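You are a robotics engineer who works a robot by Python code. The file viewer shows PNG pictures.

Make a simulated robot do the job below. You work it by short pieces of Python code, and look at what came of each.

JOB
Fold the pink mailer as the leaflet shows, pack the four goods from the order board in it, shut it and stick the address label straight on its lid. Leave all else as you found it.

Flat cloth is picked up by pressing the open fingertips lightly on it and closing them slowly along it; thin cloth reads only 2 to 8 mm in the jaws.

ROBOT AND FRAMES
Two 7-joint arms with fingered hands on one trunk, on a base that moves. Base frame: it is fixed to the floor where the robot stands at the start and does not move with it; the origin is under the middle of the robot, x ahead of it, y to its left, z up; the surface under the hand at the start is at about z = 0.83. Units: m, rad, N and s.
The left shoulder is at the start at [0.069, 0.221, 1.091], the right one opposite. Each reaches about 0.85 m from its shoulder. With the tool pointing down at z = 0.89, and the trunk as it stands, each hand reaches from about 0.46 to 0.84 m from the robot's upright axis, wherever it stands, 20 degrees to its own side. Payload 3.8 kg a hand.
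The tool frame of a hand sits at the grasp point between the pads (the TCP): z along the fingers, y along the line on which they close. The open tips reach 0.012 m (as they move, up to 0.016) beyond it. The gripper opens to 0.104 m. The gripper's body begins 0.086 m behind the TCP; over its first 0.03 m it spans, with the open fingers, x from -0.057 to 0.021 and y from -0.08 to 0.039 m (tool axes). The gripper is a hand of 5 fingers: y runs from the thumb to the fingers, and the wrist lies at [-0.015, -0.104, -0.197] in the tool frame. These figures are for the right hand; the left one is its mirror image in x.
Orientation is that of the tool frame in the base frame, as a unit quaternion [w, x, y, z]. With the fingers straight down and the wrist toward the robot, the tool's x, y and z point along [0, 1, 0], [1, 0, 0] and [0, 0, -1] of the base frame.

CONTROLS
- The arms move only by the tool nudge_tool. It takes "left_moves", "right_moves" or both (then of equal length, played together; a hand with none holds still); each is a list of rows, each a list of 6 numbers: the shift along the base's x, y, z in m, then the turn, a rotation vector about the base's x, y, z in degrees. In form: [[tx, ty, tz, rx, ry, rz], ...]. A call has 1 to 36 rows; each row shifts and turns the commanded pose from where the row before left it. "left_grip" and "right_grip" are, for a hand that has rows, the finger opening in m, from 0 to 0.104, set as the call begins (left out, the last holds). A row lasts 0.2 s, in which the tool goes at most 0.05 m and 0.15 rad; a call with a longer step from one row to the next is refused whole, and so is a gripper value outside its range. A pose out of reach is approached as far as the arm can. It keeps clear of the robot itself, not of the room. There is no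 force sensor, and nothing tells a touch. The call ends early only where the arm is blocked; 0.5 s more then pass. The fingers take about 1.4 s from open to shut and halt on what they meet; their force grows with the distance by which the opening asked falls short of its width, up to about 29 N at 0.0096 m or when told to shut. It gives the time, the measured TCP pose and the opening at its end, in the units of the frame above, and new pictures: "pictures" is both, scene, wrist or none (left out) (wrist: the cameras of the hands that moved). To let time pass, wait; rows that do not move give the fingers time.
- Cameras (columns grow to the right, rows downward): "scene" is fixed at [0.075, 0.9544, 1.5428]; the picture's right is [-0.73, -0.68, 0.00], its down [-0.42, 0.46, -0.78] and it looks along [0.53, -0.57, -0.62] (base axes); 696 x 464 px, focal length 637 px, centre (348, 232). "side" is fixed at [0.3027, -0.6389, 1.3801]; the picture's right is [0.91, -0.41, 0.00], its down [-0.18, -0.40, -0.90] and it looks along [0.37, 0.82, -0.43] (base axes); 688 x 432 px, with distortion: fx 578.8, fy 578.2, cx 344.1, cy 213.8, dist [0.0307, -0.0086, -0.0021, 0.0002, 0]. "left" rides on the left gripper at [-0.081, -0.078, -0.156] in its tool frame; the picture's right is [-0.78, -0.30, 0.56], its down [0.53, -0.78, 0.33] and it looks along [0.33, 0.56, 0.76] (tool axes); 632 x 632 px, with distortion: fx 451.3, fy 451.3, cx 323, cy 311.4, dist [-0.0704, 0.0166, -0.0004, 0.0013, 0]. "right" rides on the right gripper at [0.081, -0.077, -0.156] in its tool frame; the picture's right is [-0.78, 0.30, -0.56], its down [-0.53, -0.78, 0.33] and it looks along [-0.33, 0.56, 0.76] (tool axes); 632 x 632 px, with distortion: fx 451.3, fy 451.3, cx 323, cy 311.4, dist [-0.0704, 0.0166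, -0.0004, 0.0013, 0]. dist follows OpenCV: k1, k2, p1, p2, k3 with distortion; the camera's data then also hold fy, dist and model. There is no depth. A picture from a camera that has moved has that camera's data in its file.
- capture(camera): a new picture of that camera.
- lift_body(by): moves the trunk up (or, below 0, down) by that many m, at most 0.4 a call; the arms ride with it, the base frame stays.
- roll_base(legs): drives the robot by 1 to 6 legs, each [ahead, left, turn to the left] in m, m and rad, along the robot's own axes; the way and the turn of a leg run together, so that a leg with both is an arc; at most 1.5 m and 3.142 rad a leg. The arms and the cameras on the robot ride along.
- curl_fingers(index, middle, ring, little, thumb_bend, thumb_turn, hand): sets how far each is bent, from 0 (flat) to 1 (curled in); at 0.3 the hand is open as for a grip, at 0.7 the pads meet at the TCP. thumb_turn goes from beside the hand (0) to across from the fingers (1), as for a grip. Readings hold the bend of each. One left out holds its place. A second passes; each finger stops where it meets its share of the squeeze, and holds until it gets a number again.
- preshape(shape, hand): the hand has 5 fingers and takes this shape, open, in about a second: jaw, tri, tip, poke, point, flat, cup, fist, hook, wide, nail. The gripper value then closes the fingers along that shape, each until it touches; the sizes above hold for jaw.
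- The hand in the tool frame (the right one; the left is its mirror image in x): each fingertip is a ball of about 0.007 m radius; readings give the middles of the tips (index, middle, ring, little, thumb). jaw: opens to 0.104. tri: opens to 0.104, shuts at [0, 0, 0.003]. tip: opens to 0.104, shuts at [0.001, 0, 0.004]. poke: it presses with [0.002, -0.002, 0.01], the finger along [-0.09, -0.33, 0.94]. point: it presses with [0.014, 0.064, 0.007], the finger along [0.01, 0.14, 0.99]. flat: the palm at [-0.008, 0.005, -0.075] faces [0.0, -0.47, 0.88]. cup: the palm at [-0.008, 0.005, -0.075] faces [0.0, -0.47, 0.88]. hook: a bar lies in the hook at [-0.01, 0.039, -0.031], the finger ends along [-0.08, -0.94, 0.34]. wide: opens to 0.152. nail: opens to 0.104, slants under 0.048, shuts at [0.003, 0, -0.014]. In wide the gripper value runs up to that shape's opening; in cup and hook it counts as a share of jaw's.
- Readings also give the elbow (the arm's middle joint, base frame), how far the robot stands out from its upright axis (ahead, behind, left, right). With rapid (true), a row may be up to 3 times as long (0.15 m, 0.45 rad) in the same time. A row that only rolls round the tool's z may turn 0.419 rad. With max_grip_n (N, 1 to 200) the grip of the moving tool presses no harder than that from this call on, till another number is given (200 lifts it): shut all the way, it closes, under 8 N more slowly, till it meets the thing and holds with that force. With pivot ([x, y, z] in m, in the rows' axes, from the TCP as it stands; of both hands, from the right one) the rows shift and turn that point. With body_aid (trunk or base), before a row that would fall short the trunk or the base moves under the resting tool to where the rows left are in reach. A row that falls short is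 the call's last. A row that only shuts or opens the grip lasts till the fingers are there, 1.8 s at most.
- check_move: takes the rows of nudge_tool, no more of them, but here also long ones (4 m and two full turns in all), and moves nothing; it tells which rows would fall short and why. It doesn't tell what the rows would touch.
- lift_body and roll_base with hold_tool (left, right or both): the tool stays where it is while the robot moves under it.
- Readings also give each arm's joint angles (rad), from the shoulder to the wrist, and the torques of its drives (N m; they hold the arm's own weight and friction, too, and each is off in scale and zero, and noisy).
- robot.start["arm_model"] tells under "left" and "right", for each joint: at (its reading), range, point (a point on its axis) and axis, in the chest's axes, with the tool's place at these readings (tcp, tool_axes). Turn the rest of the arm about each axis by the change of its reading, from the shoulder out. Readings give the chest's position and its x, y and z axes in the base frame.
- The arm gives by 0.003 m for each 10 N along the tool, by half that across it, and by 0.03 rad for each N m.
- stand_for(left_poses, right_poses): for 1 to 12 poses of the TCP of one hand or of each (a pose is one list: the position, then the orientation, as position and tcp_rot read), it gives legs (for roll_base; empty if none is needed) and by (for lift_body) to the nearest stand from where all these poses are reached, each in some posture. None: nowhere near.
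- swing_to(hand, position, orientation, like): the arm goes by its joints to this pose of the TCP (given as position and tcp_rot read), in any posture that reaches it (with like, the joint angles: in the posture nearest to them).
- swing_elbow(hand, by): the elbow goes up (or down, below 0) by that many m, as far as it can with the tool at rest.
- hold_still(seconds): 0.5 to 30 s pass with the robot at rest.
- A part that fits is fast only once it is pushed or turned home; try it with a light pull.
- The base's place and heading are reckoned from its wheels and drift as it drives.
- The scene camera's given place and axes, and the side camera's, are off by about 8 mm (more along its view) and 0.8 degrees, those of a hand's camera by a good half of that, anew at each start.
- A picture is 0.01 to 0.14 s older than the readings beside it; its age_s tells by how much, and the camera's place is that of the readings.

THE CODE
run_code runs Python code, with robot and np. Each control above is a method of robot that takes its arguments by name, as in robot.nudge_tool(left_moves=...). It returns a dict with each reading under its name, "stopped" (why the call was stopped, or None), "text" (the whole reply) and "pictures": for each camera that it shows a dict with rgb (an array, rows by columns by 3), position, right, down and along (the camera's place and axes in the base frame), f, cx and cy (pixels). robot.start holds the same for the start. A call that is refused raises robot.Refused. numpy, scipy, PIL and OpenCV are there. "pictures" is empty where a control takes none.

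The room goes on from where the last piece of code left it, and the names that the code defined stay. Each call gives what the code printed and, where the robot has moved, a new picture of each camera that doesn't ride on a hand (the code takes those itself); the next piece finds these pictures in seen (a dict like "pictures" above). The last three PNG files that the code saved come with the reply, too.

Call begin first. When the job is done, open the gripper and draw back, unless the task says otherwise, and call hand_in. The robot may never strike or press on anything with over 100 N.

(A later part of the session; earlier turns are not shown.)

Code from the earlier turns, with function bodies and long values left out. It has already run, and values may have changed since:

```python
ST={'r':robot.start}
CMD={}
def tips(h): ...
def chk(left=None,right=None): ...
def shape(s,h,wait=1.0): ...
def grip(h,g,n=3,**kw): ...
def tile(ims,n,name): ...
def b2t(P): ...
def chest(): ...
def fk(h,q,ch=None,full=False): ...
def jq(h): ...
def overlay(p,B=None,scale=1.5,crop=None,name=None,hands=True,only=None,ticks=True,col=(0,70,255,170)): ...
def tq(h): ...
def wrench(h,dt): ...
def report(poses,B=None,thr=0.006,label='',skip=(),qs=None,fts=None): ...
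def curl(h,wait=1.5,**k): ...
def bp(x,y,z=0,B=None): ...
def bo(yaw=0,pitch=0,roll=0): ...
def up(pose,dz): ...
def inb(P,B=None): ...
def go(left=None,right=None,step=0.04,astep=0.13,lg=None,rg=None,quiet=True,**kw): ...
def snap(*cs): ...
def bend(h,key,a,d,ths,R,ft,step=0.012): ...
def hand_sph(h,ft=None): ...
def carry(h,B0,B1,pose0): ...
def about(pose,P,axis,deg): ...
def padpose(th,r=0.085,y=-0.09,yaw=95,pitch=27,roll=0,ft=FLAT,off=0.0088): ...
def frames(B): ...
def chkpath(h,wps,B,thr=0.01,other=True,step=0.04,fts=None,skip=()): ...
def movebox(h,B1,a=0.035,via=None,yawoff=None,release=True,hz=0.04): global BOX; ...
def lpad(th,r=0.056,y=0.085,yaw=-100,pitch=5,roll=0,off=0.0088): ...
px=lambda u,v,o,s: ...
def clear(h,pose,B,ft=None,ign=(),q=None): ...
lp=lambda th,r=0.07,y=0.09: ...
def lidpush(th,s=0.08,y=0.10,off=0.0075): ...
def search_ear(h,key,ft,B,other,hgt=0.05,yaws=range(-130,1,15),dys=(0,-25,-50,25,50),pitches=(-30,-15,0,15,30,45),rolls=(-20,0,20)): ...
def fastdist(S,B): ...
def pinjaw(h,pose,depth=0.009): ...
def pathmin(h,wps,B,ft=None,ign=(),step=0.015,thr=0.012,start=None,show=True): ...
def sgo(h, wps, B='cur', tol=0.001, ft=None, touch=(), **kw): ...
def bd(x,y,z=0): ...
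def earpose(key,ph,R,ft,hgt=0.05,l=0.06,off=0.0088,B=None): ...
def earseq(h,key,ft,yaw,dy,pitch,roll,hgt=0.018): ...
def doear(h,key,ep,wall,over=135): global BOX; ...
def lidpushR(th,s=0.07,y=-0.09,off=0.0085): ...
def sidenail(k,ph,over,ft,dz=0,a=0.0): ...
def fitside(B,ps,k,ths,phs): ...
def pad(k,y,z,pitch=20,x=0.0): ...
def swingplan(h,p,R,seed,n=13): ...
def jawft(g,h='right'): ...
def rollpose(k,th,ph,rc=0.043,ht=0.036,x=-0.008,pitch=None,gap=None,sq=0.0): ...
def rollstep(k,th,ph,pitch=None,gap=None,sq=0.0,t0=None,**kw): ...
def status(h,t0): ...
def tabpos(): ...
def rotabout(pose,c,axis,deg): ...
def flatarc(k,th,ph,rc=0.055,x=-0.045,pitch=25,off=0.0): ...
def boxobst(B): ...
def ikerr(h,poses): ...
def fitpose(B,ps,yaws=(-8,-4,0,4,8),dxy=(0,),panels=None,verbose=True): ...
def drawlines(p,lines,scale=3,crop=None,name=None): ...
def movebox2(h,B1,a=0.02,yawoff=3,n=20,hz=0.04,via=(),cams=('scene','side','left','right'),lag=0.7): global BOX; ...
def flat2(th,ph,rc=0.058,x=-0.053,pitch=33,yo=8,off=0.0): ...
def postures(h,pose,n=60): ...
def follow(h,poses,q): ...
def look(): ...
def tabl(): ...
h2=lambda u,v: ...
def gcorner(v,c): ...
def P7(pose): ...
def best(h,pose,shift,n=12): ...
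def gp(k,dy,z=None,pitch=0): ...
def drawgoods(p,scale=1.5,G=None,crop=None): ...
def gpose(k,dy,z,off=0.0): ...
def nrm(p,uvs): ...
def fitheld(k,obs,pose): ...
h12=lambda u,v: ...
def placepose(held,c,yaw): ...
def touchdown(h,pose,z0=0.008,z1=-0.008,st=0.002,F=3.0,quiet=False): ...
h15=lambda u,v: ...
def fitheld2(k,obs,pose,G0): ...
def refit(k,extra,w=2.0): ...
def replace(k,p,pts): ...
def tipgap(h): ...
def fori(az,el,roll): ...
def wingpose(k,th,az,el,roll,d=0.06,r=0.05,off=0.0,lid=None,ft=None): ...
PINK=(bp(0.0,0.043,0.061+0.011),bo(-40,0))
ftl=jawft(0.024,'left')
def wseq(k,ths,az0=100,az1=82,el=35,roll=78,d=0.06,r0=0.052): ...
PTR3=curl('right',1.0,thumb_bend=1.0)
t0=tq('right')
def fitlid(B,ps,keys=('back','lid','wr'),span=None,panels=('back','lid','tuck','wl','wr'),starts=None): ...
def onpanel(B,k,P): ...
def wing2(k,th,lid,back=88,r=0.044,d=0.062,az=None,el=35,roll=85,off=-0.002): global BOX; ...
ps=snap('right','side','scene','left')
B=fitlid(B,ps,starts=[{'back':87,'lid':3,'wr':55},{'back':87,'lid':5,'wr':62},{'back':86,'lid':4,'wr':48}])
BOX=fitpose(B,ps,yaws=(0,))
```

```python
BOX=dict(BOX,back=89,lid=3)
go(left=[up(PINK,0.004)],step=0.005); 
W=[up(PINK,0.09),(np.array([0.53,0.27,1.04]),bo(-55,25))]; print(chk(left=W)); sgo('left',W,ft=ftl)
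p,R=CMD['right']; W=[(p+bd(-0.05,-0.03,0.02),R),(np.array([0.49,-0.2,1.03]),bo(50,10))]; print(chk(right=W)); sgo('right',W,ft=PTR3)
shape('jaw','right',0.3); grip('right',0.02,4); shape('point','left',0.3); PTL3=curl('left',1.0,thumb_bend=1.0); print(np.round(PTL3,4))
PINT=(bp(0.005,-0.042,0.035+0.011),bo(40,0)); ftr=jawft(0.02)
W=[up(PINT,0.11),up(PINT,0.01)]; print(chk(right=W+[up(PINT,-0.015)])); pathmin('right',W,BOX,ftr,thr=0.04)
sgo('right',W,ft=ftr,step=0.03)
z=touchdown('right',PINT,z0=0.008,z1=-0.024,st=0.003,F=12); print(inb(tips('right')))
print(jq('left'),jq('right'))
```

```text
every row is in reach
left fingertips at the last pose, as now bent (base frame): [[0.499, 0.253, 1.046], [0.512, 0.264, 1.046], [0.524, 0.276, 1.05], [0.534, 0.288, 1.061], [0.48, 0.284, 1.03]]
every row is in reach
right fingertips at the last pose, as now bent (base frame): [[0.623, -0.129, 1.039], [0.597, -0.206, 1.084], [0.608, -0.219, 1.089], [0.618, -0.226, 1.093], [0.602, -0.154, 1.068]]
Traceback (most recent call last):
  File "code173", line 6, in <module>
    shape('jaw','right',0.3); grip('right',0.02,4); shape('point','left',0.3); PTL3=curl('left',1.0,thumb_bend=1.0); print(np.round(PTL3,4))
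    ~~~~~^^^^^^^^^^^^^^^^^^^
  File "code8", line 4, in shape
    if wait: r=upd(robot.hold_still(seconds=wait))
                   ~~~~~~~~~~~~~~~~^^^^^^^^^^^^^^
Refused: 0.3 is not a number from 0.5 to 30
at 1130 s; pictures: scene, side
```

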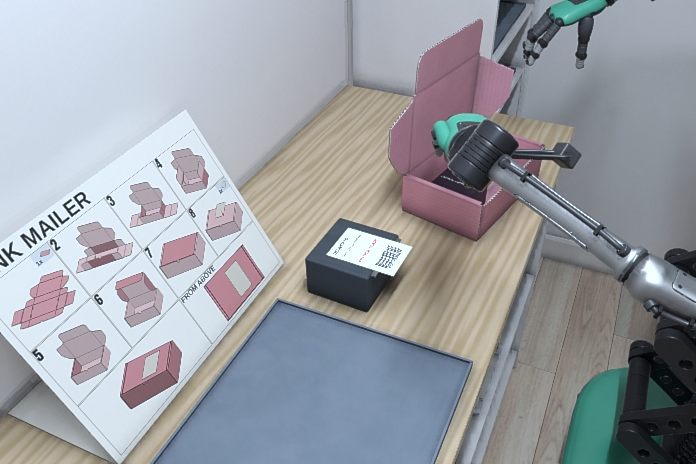

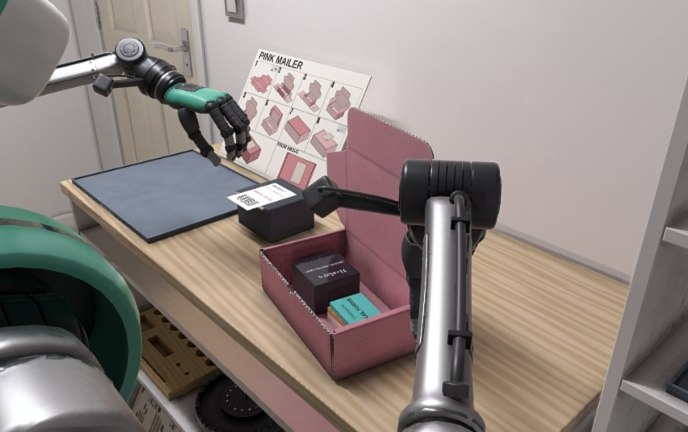

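```python
grip('right',0.02,4); shape('point','left',0.5); PTL3=curl('left',1.0,thumb_bend=1.0); print(np.round(PTL3,4))
PINT=(bp(0.005,-0.042,0.035+0.011),bo(40,0)); ftr=jawft(0.02)
W=[up(PINT,0.11),up(PINT,0.01)]; print(chk(right=W+[up(PINT,-0.015)])); pathmin('right',W,BOX,ftr,thr=0.04)
sgo('right',W,ft=ftr,step=0.03)
z=touchdown('right',PINT,z0=0.008,z1=-0.024,st=0.003,F=12); print(inb(tips('right')))
print(jq('left'),jq('right'))
for az0,el,roll in [(93,35,85),(97,25,90),(93,30,90)]:
    pre=wingpose('l',0,az0,el,roll,r=0.053,off=0.008)[0]; pre0=(pre[0]+bd(0,0.030,0.0),pre[1]); pre1=(pre0[0]+bd(-0.06,0.005,0.015),pre[1])
    WAY=[pre1,pre0,pre]
    SW=[wing2('l',th,l,el=el,roll=roll)[0] for th,l in[(20,10),(45,15),(70,9),(100,3)]]
    print(az0,el,roll,chk(left=WAY+SW).split('\n')[0][:200]); pathmin('left',WAY,BOX,PTL3,thr=0.04)
```

```text
[[-0.0136  0.0628 -0.0002]
 [ 0.0098 -0.0072 -0.0572]
 [ 0.025  -0.0095 -0.0635]
 [ 0.0373 -0.0104 -0.0668]
 [-0.0175  0.0352 -0.0343]]
every row is in reach
right fingertips at the last pose, as now bent (base frame): [[0.625, 0.029, 0.86], [0.637, 0.018, 0.861], [0.65, 0.008, 0.864], [0.662, -0.002, 0.877], [0.605, 0.001, 0.862]]
right 21 steps; {'wr': '-5 little @7', 'lid': '10 palm @14', 'tuck': '9 palm @13', 'back': '21 little @20'}
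right 21 steps; {'wr': '-5 little @7', 'lid': '10 palm @14', 'tuck': '9 palm @13'}
Traceback (most recent call last):
  File "code174", line 5, in <module>
    sgo('right',W,ft=ftr,step=0.03)
    ~~~^^^^^^^^^^^^^^^^^^^^^^^^^^^^
  File "code63", line 20, in sgo
    if bad: pathmin(h,wps,BOX if isinstance(B,str) else B,ft); raise RuntimeError('guard %s'%bad)
                                                               ^^^^^^^^^^^^^^^^^^^^^^^^^^^^^^^^^^
RuntimeError: guard {'wr': -5}
at 1139 s; pictures: scene, side
```

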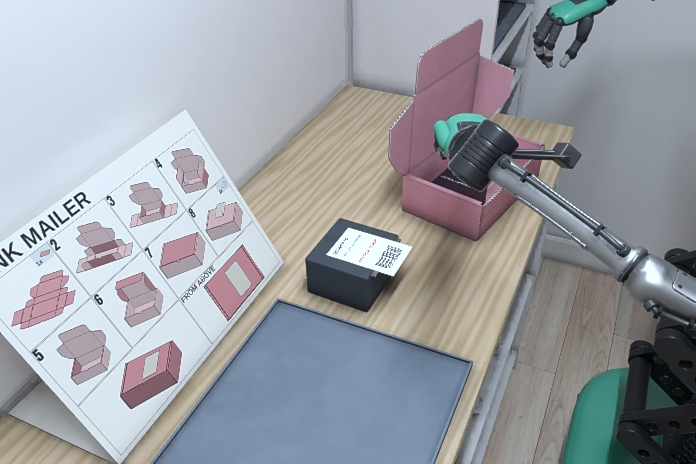

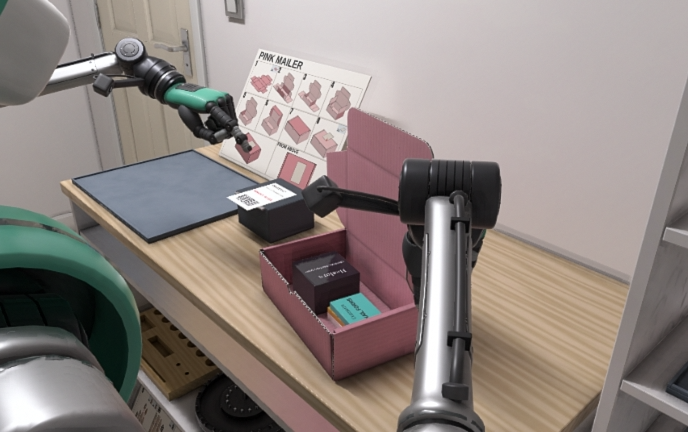

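```python
PINT=(bp(0.004,-0.042,0.035+0.011),bo(35,2))
W=[(bp(-0.06,-0.07,0.18),bo(40,5)),up(PINT,0.10),up(PINT,0.01)]; print(chk(right=W+[up(PINT,-0.015)])); pathmin('right',W,BOX,ftr,thr=0.04)
sgo('right',W,ft=ftr,step=0.03)
z=touchdown('right',PINT,z0=0.008,z1=-0.024,st=0.003,F=12); print(inb(tips('right')))
print(jq('left'),jq('right'))
for az0,el,roll in [(93,35,85),(97,25,90),(93,30,90)]:
    pre=wingpose('l',0,az0,el,roll,r=0.053,off=0.008)[0]; pre0=(pre[0]+bd(0,0.030,0.0),pre[1]); pre1=(pre0[0]+bd(-0.06,0.005,0.015),pre[1])
    WAY=[pre1,pre0,pre]
    SW=[wing2('l',th,l,el=el,roll=roll)[0] for th,l in[(20,10),(45,15),(70,9),(100,3)]]
    print(az0,el,roll,chk(left=WAY+SW).split('\n')[0][:200]); pathmin('left',WAY,BOX,PTL3,thr=0.04)
```

```text
every row is in reach
right fingertips at the last pose, as now bent (base frame): [[0.625, 0.029, 0.861], [0.637, 0.016, 0.862], [0.648, 0.005, 0.865], [0.66, -0.006, 0.878], [0.603, 0.002, 0.862]]
right 24 steps; {'wr': '16 ring @5', 'lid': '15 palm @17', 'tuck': '15 palm @17', 'back': '24 ring @23'}
right at [ 0.5697 -0.0145  0.8821] err mm [ 0.5 -0.7  7.9] rot err [-0.  -0.2  0.2] gap 0.0186
[(5, -0.8, np.float64(-1.3)), (2, -1.9, np.float64(-1.1)), (-1, 3.3, np.float64(2.2)), (-4, 7.9, np.float64(4.7)), (-7, 13.8, np.float64(7.9))]
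[[ 0.0138 -0.0285  0.043 ]
 [ 0.0252 -0.0417  0.0441]
 [ 0.0341 -0.0546  0.0472]
 [ 0.0455 -0.0665  0.0595]
 [-0.0093 -0.0528  0.0428]]
[ 1.319  1.4   -0.983  1.843  2.363 -0.997 -0.937] [-0.944  2.539  0.892  1.958  1.045 -0.702  1.278]
93 35 85 every row is in reach
left 17 steps; {'wl': '9 thumbtip @16', 'printer': '34 little @14', 'label': '37 little @14'}
97 25 90 every row is in reach
left 18 steps; {'wl': '10 indextip @17', 'label': '30 little @15', 'printer': '25 little @15'}
93 30 90 every row is in reach
left 18 steps; {'wl': '9 thumbtip @17', 'printer': '31 little @15', 'label': '36 little @15'}
at 1145 s; pictures: scene, side
```

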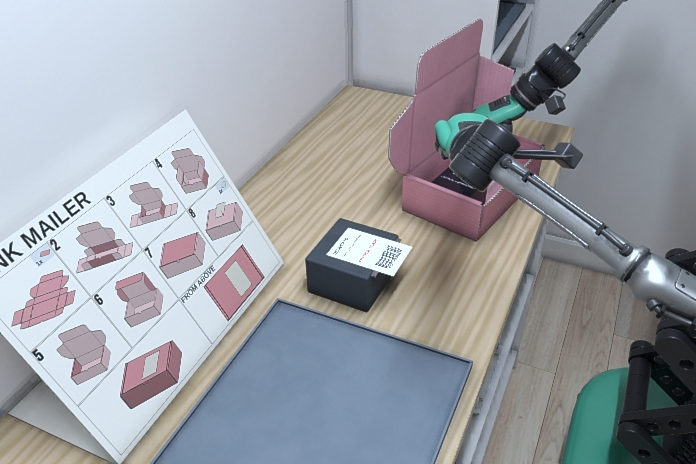

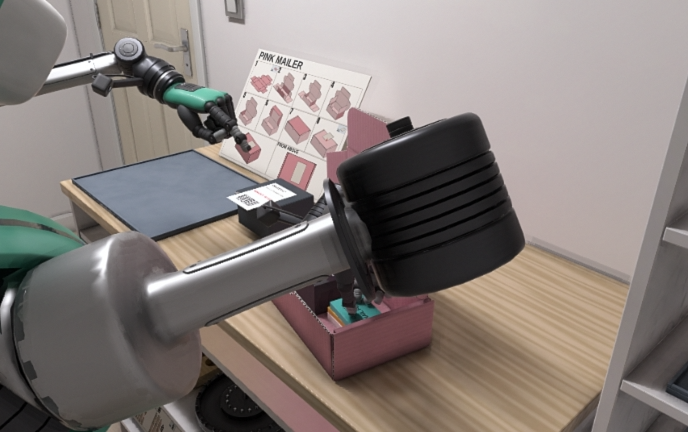

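```python
print(b2t(np.array(ST['r']['right_elbow'])))
az0,el,roll=95,35,85
pre=wingpose('l',0,az0,el,roll,r=0.054,off=0.008)[0]; pre0=(pre[0]+bd(0,0.030,0.0),pre[1]); pre1=(pre0[0]+bd(-0.06,0.005,0.015),pre[1])
sgo('left',[pre1],ft=PTL3); sgo('left',[pre0,pre],ft=PTL3,step=0.015)
t0=tq('left')
go(left=[wing2('l',th,l,back=89,r=r_)[0] for th,l,r_ in[(0,3,0.054),(8,8,0.053),(20,11,0.051),(32,12,0.049),(45,12,0.047)]],step=0.005); print(np.round(wrench('left',tq('left')-t0),1))
ps=snap('left','scene','right'); B=fitlid(BOX,ps,keys=('lid','wl'),starts=[{'lid':10,'wl':30},{'lid':12,'wl':42},{'lid':15,'wl':20}])
print(onpanel(B,'wl',tips('left')[0]))
tile([overlay(p,B,1.0) for p in ps],2,'a.png')
```

```text
[ 0.3321 -0.3273  1.2222]
[1.  2.8 2.9]
{'lid': 12.0, 'wl': 34.7} 11.7
[ 0.0643  0.0487 -0.0039]
at 1153 s; pictures: scene, side, a.png
```

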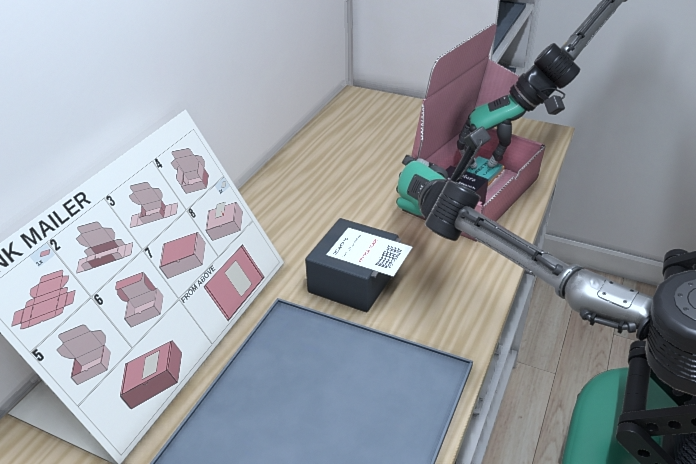

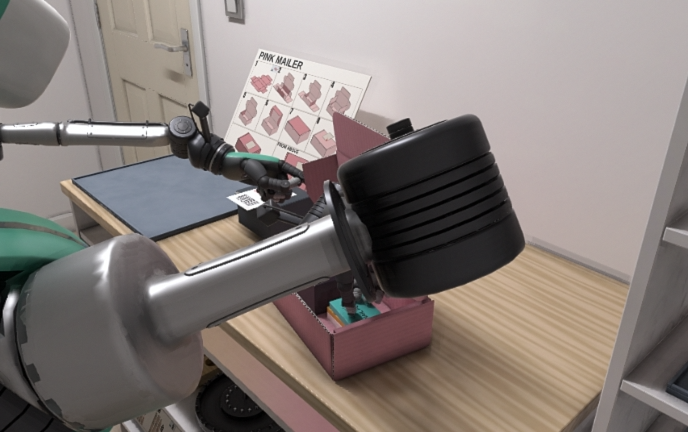

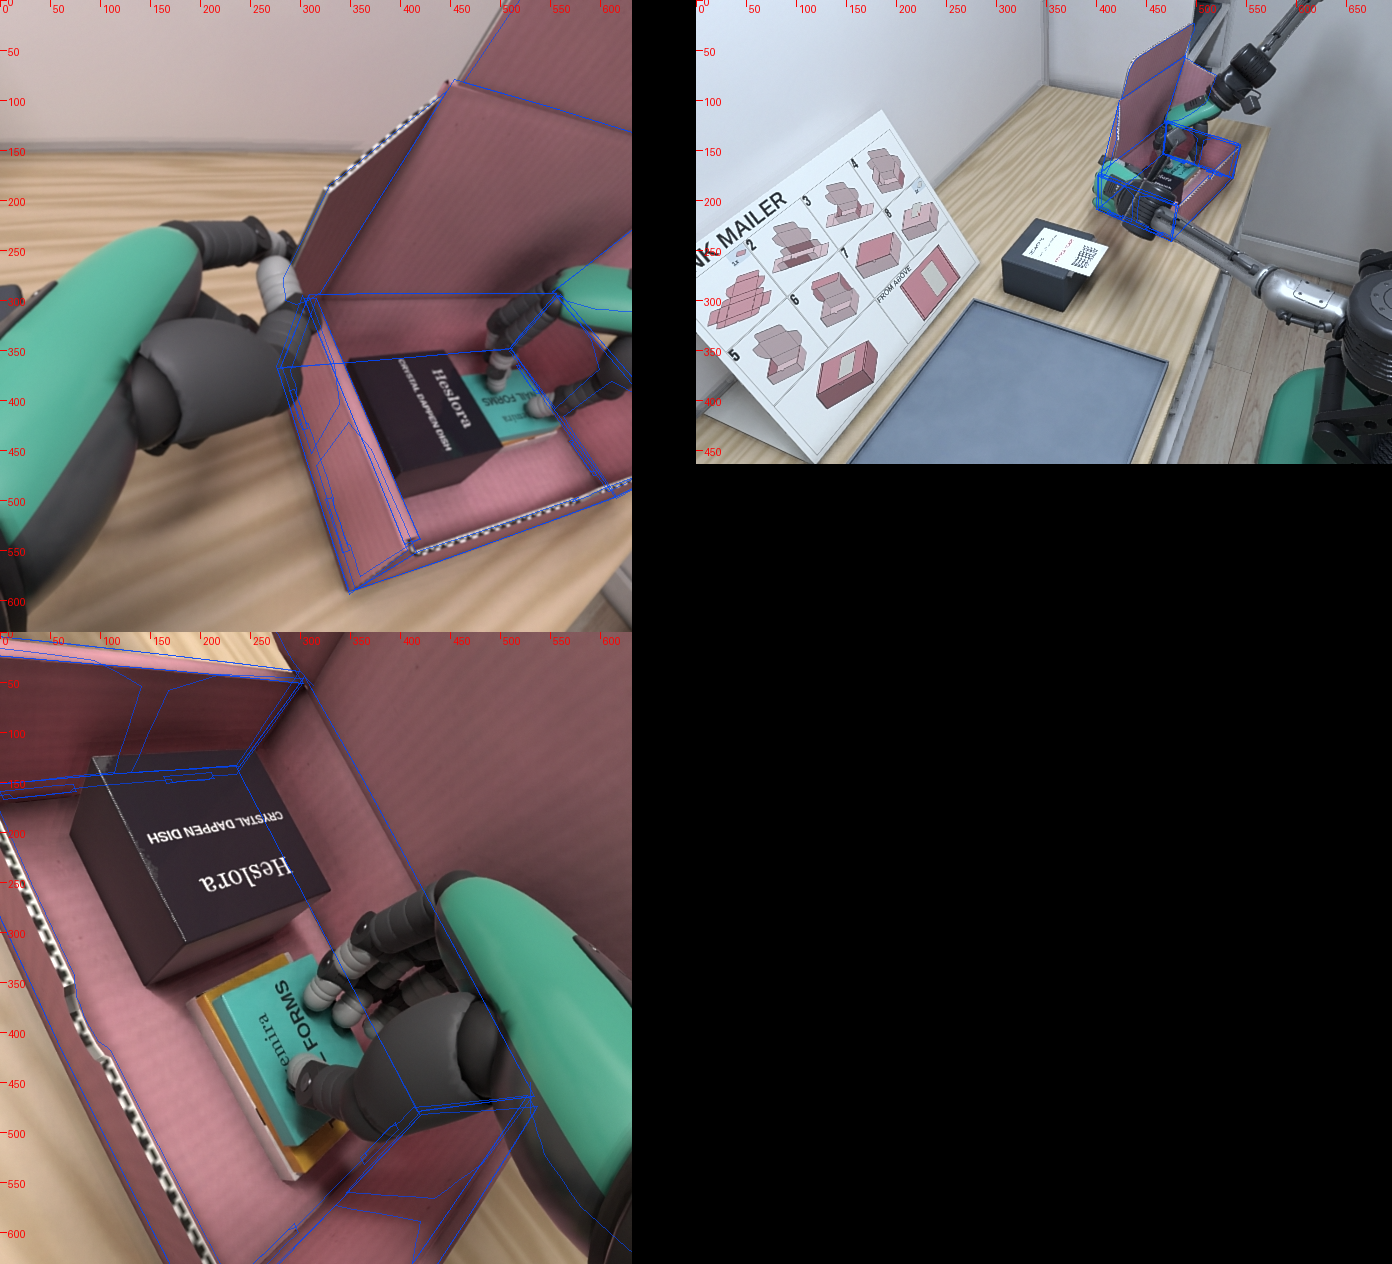

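```python
go(left=[wing2('l',th,l,back=89,r=r_)[0] for th,l,r_ in[(58,11,0.046),(70,9,0.045),(82,6,0.044),(93,4,0.043)]],step=0.005); print(np.round(wrench('left',tq('left')-t0),1))
ps=snap('left','scene','right'); B=fitlid(BOX,ps,keys=('lid','wl'),starts=[{'lid':5,'wl':80},{'lid':4,'wl':90}])
print(onpanel(B,'wl',tips('left')[0]))
th=93+(95-B['wl']); th=min(max(th,93),104); print(th)
go(left=[wing2('l',th,3,back=89,r=0.042)[0]],step=0.004)
ps=snap('left','scene','right'); B=fitlid(B,ps,keys=('lid','wl'),starts=[{'wl':95}])
go(left=[wing2('l',85,3,r=0.043)[0],wing2('l',70,3,r=0.045)[0],wing2('l',55,3,r=0.047)[0],wing2('l',45,3,r=0.048,off=0.012)[0]],step=0.008)
ps=snap('left','scene','right'); B=fitlid(B,ps,keys=('lid','wl','wr'),starts=[{'lid':3,'wl':55},{'lid':5,'wl':62}])
BOX=fitpose(B,ps,yaws=(0,))
tile([overlay(p,BOX,1.0) for p in ps[:2]],2,'a.png')
```

```text
[-8.8 10.7  6. ]
{'lid': 2.8, 'wl': 86.6} 12.8
[ 0.062   0.0454 -0.0048]
101.43295669555664
{'lid': 3.5, 'wl': 98.9} 13.1
{'lid': 2.1, 'wl': 62.1, 'wr': 62.8} 12.1
pose 0.5736 0.0279 -13.37 [np.float64(38.1)]
at 1158 s; pictures: scene, side, a.png
```

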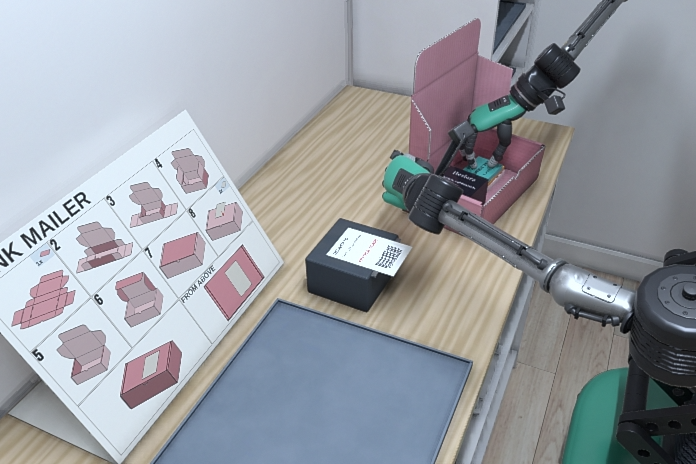

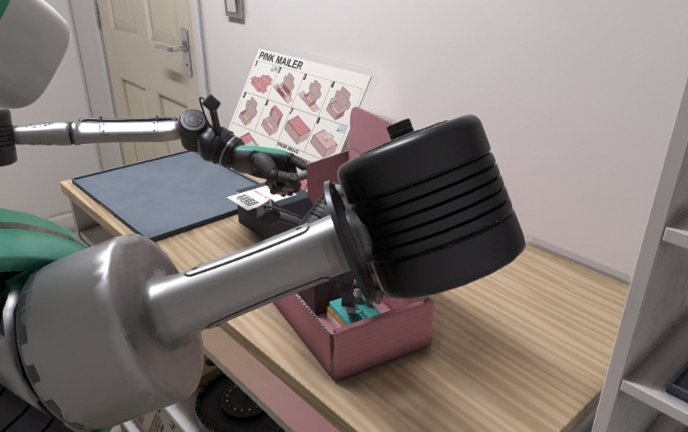

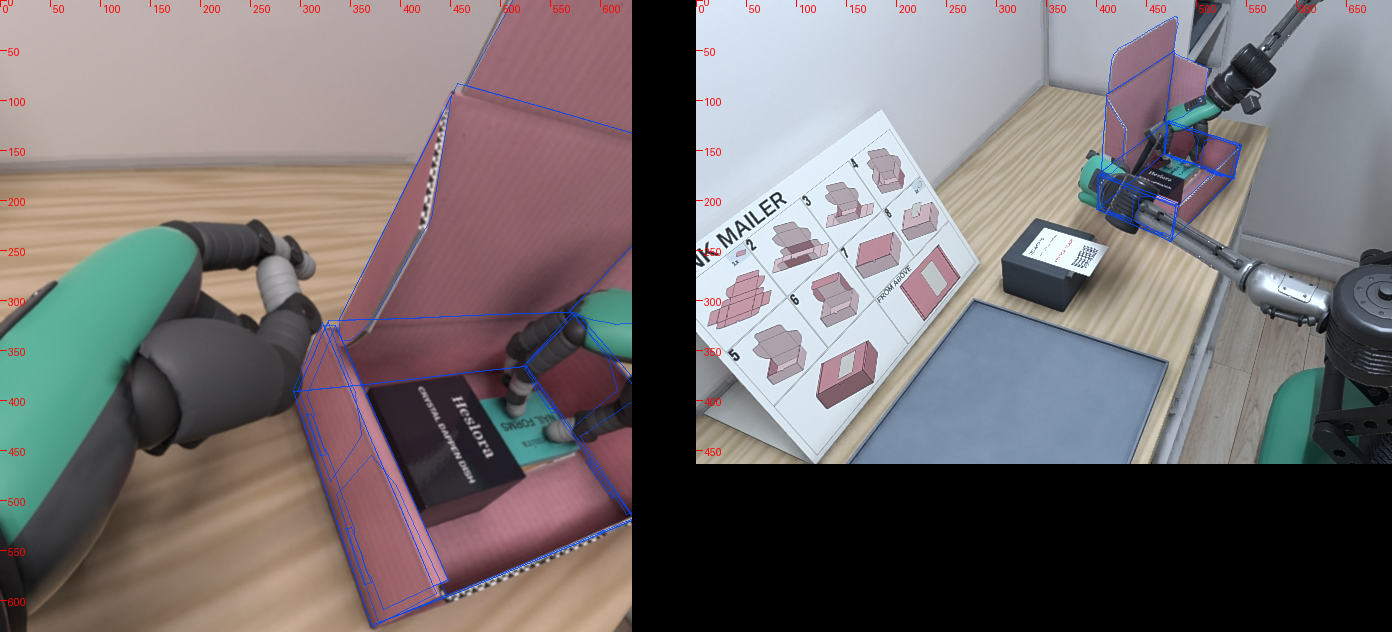

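```python
BOX=dict(BOX,wl=61,wr=60,lid=2.5)
W=[up(PINT,0.004),up(PINT,0.10),(bp(-0.09,-0.07,0.19),bo(40,5)),(np.array([0.44,-0.17,1.04]),bo(50,15))]
t=chk(right=W); print(t)
go(right=W[:1],step=0.005); sgo('right',W[1:],ft=ftr,step=0.025)
print(jq('right'))
shape('point','right',0.5); PTR3=curl('right',1.0,thumb_bend=1.0)
def wing3(k,th,beta,d=0.095,r=0.05,off=-0.002,az=85,el=32,roll=85,back=89):
    return wing2(k,th,180-back-beta,back=back,r=r,d=d,az=az,el=el,roll=roll,off=off)
preR=wing3('r',58,88.5,r=0.054,off=0.012)[0]
tgt=(preR[0]+bd(-0.08,-0.04,0.03),preR[1])
for m,q in postures('right',tgt,30)[:8]:
    print(round(m,2),np.round(q,2),swingplan('right',*tgt,q)[0],np.round(fk('right',q,chest(),True)[1][3],2))
```

```text
every row is in reach
right fingertips at the last pose, as now bent (base frame): [[0.548, -0.158, 1.038], [0.562, -0.167, 1.039], [0.575, -0.176, 1.043], [0.587, -0.186, 1.056], [0.533, -0.188, 1.031]]
[-0.429  1.361  0.949  2.48   1.597 -1.021  0.171]
at 1167 s; pictures: scene, side
```

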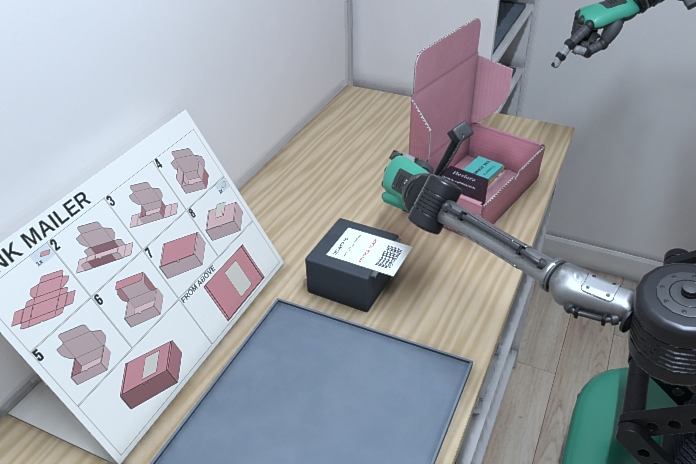

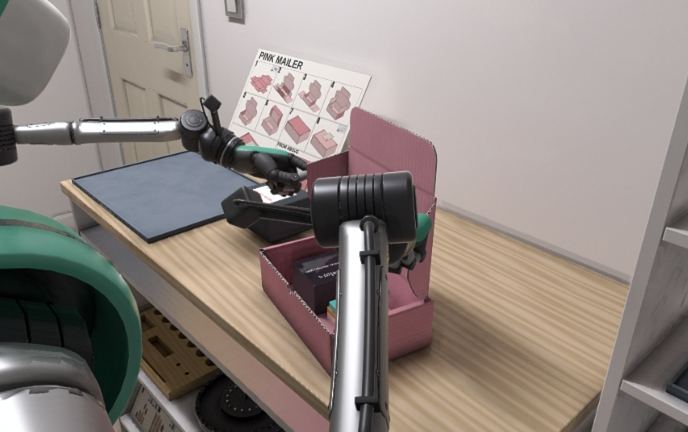

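```python
def wpath(k,**kw):
    return [wing3(k,58,88.5,r=0.054,off=0.012,**kw)]+[wing3(k,th,88,r=r_,**kw) for th,r_ in[(60,0.054),(78,0.052),(97,0.05)]]+[wing3(k,97,b,**kw) for b in(75,60,50,40)]
for k,h,ft in(('r','right',PTR3),('l','left',PTL3)):
  for az,el,roll in [(85,32,85),(95,32,60),(95,35,40),(100,40,30),(90,45,20),(105,30,70),(90,45,50)]:
    Pp=wpath(k,az=az,el=el,roll=roll); m=(1,)
    for pose,B in Pp:
        c=clear(h,pose,B,ft,ign=[('w'+k,('indextip','index'))]); kk=min(c,key=lambda a:c[a][0])
        if c[kk][0]<m[0]: m=(round(float(c[kk][0]),4),kk,str(c[kk][1]))
    pp=[(mm,q) for mm,q in postures(h,Pp[0][0],10) if q[5]<0]
    print(k,az,el,roll,m,[(round(float(mm),2),)+tuple(float(x) for x in follow(h,[p for p,_ in Pp],q)[:2]) for mm,q in pp[:2]])
```

```text
r 85 32 85 (0.0168, 'pr', 'indextip') [(0.12, 0.018, 0.03), (0.12, 0.017, 0.03)]
r 95 32 60 (0.0168, 'pr', 'indextip') [(0.46, 0.0, 0.29), (0.21, 0.0, 0.22)]
r 95 35 40 (0.0166, 'ir', 'indextip') [(0.69, 0.0, 0.5), (0.29, 0.0, 0.19)]
r 100 40 30 (0.0163, 'pr', 'indextip') [(0.75, 0.0, 0.67), (0.32, 0.0, 0.17)]
r 90 45 20 (0.0161, 'ir', 'indextip') [(0.8, 0.0, 0.58), (0.3, 0.0, 0.27)]
r 105 30 70 (0.0169, 'ir', 'indextip') [(0.55, 0.0, 0.35), (0.17, 0.0, 0.16)]
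r 90 45 50 (0.0163, 'pr', 'indextip') [(0.43, 0.0, 0.24), (0.19, 0.013, 0.03)]
l 85 32 85 (0.0155, 'il', 'indextip') [(0.76, 0.0, 0.48), (0.76, 0.0, 0.48)]
l 95 32 60 (0.0034, 'label', 'palm') [(0.68, 0.0, 0.64), (0.13, 0.0, 0.11)]
l 95 35 40 (-0.023, 'label', 'flange') [(0.42, 0.0, 0.47), (0.03, 0.0, 0.03)]
l 100 40 30 (-0.0231, 'printer', 'wrist') []
l 90 45 20 (-0.0039, 'label', 'wrist') [(0.27, 0.0, 0.36), (0.18, 0.0, 0.11)]
l 105 30 70 (-0.0015, 'label', 'palm') [(0.52, 0.0, 0.46), (0.4, 0.0, 0.43)]
l 90 45 50 (0.0155, 'pl', 'indextip') [(0.74, 0.0, 0.77), (0.35, 0.0, 0.28)]
at 1167 s; pictures: none, as the robot has not moved
```

```python
KR=dict(az=95,el=35,roll=50); KL=dict(az=86,el=38,roll=78)
PR=wpath('r',**KR); PL=wpath('l',**KL)
for (pr_,B),(pl_,B2) in zip(PR,PL): report({'right':pr_,'left':pl_},dict(B,wl=B2['wl']),fts={'right':PTR3,'left':PTL3},thr=0.025,skip=('wl','wr'))
preR=PR[0][0]; WRt=[(preR[0]+bd(-0.07,-0.05,0.03),preR[1]),(preR[0]+bd(0,-0.02,0.0),preR[1]),preR]
WLt=[(PL[0][0][0]+bd(0,0.01,0),PL[0][0][1]),PL[0][0]]
print(chk(right=WRt+[p for p,_ in PR]).split('\n')[0]); print(chk(left=WLt+[p for p,_ in PL]).split('\n')[0])
sgo('right',WRt,ft=PTR3,step=0.025); sgo('left',WLt,ft=PTL3,step=0.015)
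ps=snap('left','right','scene','side'); BOX=fitlid(BOX,ps,keys=('back','lid','wl','wr')); BOX=fitpose(BOX,ps,yaws=(0,))
tile([overlay(p,BOX,1.0) for p in ps[:2]],2,'a.png'); print(jq('left'),jq('right'))
```

```text
L-R 307 (indextip,indextip)
 L-R 280 (indextip,indextip)
 L-R 250 (indextip,indextip)
 L-R 216 (indextip,indextip)
 L-R 216 (indextip,indextip)
 L-R 216 (indextip,indextip)
 L-R 216 (indextip,indextip)
 R/efr:index 22,indextip 20 | R/sr:index 21,indextip 20 | R/pr:index 19,indextip 17 | R/ir:index 19,indextip 17 | L/efl:index 22,indextip 19 | L/sl:index 20,indextip 18 | L/pl:index 19,indextip 15 | L/il:index 19,indextip 15 | L-R 216 (indextip,indextip)
every row is in reach
every row is in reach
{'back': 89.7, 'lid': 0.5, 'wl': 61.2, 'wr': 62.3} 31.7
pose 0.5748 0.0280 -13.04 [np.float64(88.6)]
[ 1.339  1.183 -1.215  1.707  2.293 -0.667  0.014] [ 0.099  1.072  0.017  1.953  2.239 -0.67  -0.473]
at 1172 s; pictures: scene, side, a.png
```

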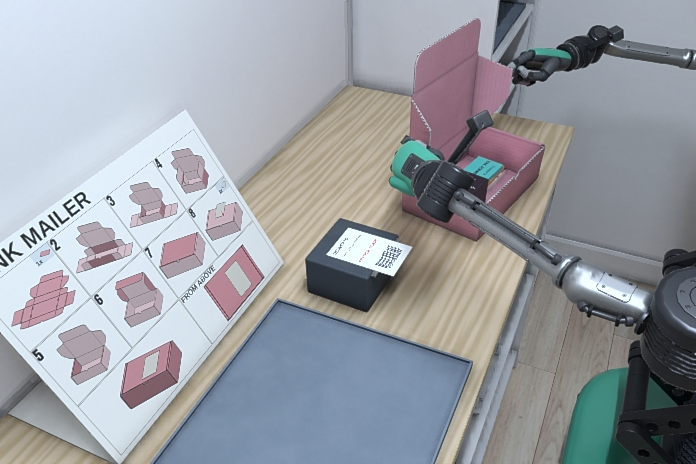

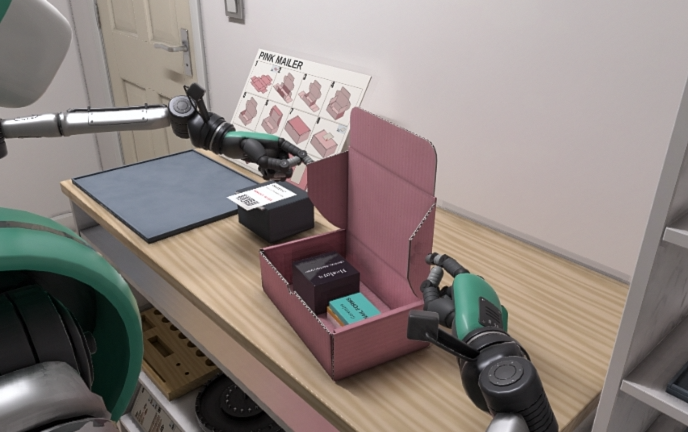

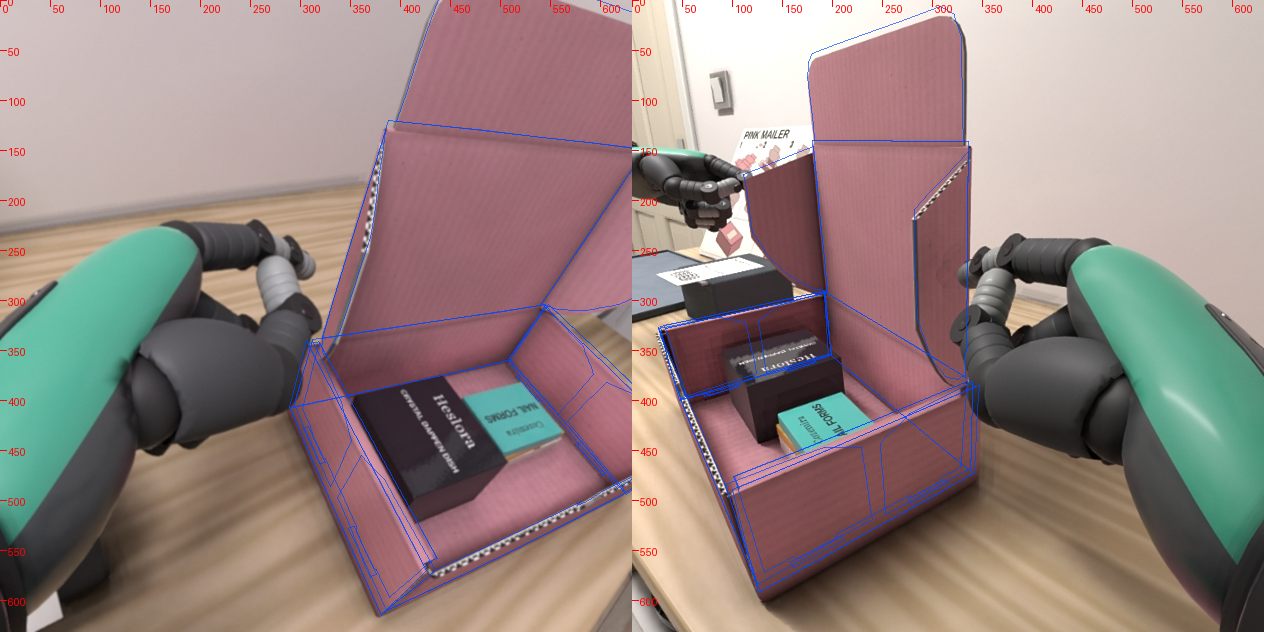

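```python
PR=wpath('r',**KR); PL=wpath('l',**KL); tl,tr=tq('left'),tq('right')
go(left=[p for p,_ in PL[1:4]],right=[p for p,_ in PR[1:4]],step=0.004)
print(np.round(wrench('left',tq('left')-tl),1),np.round(wrench('right',tq('right')-tr),1))
ps=snap('left','right','scene','side'); B=fitlid(dict(BOX,wl=93,wr=93),ps,keys=('lid','wl','wr'),starts=[{'lid':2},{'lid':6}]); B=fitpose(B,ps,yaws=(0,))
print(onpanel(B,'wl',tips('left')[0]),onpanel(B,'wr',tips('right')[0]))
tile([overlay(p,B,1.0) for p in ps[:2]],2,'a.png')
```

```text
[-3.8  6.2  1.3] [-5.8 -7.1  1.4]
{'lid': 1.5, 'wl': 96.5, 'wr': 99.9} 32.3
pose 0.5744 0.0274 -12.83 [np.float64(90.4)]
[ 0.0945  0.0493 -0.0072] [ 0.093   0.051  -0.0085]
at 1175 s; pictures: scene, side, a.png
```

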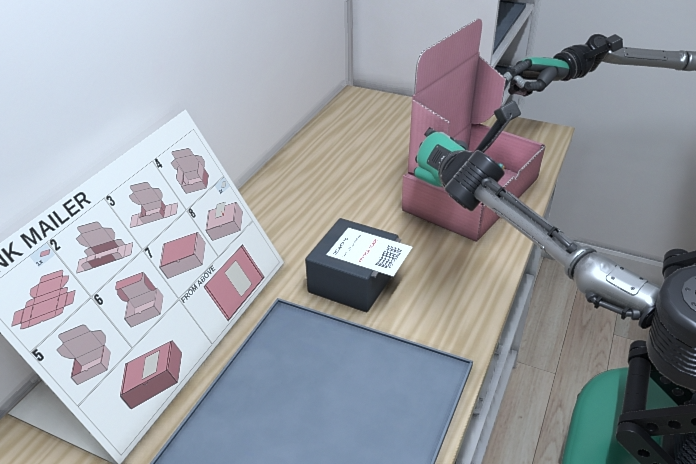

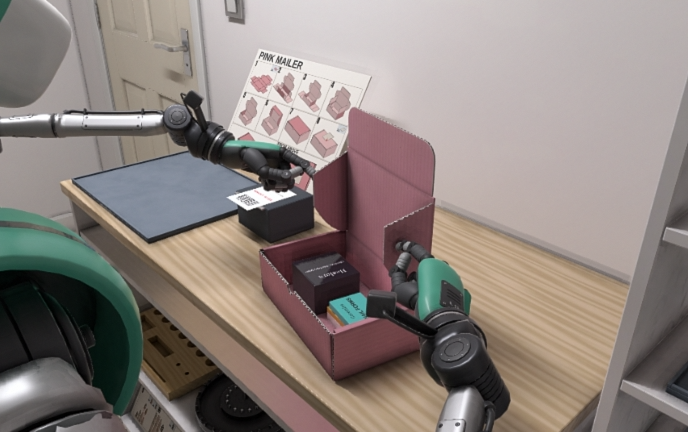

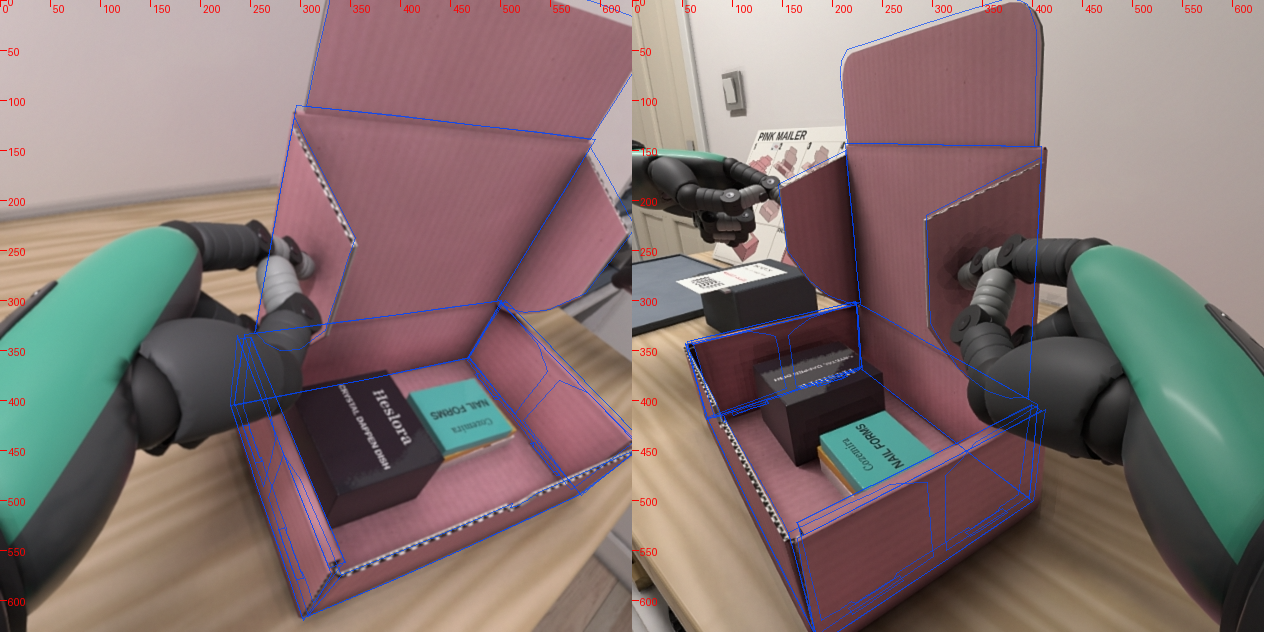

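```python
def both(betas,thl=96,thr=95,d=0.0925,r=0.049):
    go(left=[wing3('l',thl,b,d=d,r=r,**KL)[0] for b in betas],right=[wing3('r',thr,b,d=d,r=r,**KR)[0] for b in betas],step=0.005)
    print(np.round(wrench('left',tq('left')-tl),1),np.round(wrench('right',tq('right')-tr),1))
both([84,78,72,66])
ps=snap('left','right','scene','side'); B=fitlid(dict(B,wl=95,wr=95),ps,keys=('lid','wl','wr'),starts=[{'lid':24},{'lid':18}]); B=fitpose(B,ps,yaws=(0,))
print(onpanel(B,'wl',tips('left')[0]),onpanel(B,'wr',tips('right')[0]))
tile([overlay(p,B,1.0) for p in ps[:2]],2,'a.png')
```

```text
[0.4 1.5 1.6] [-2.8 -5.8  1.9]
{'lid': 5.5, 'wl': 96.6, 'wr': 93.0} 32.0
pose 0.5741 0.0274 -12.99 [np.float64(85.9)]
[ 0.0711  0.0723 -0.0118] [ 0.0696  0.0768 -0.0046]
at 1178 s; pictures: scene, side, a.png
```

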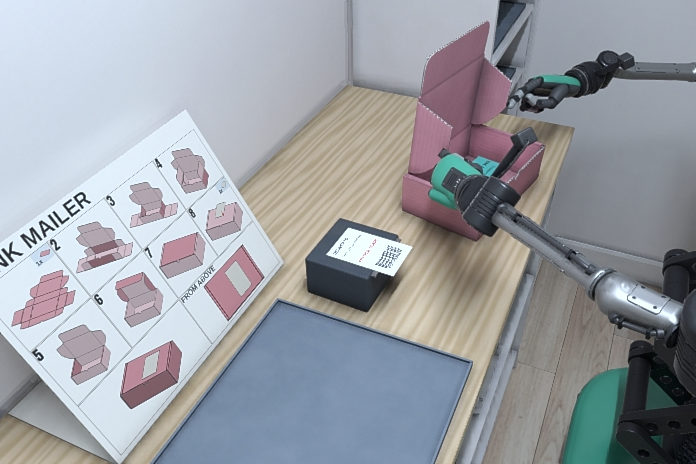

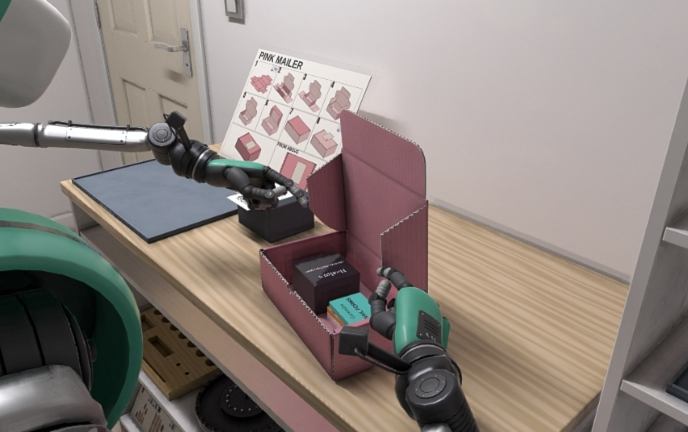

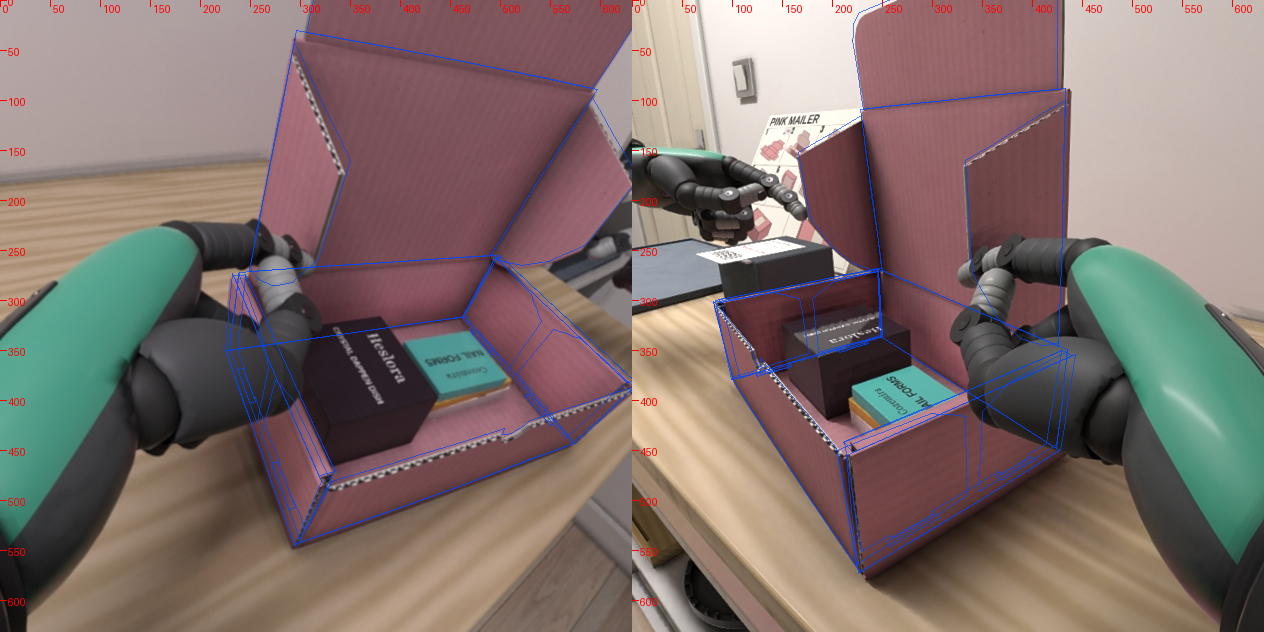

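```python
tile([overlay(ps[0],None,8,crop=(465,215,565,305)),overlay(ps[1],None,8,crop=(190,220,290,310))],2,'a.png')
tile([overlay(ps[0],B,8,crop=(465,215,565,305)),overlay(ps[1],B,8,crop=(190,220,290,310))],2,'b.png')
```

```text
at 1178 s; pictures: a.png, b.png
```

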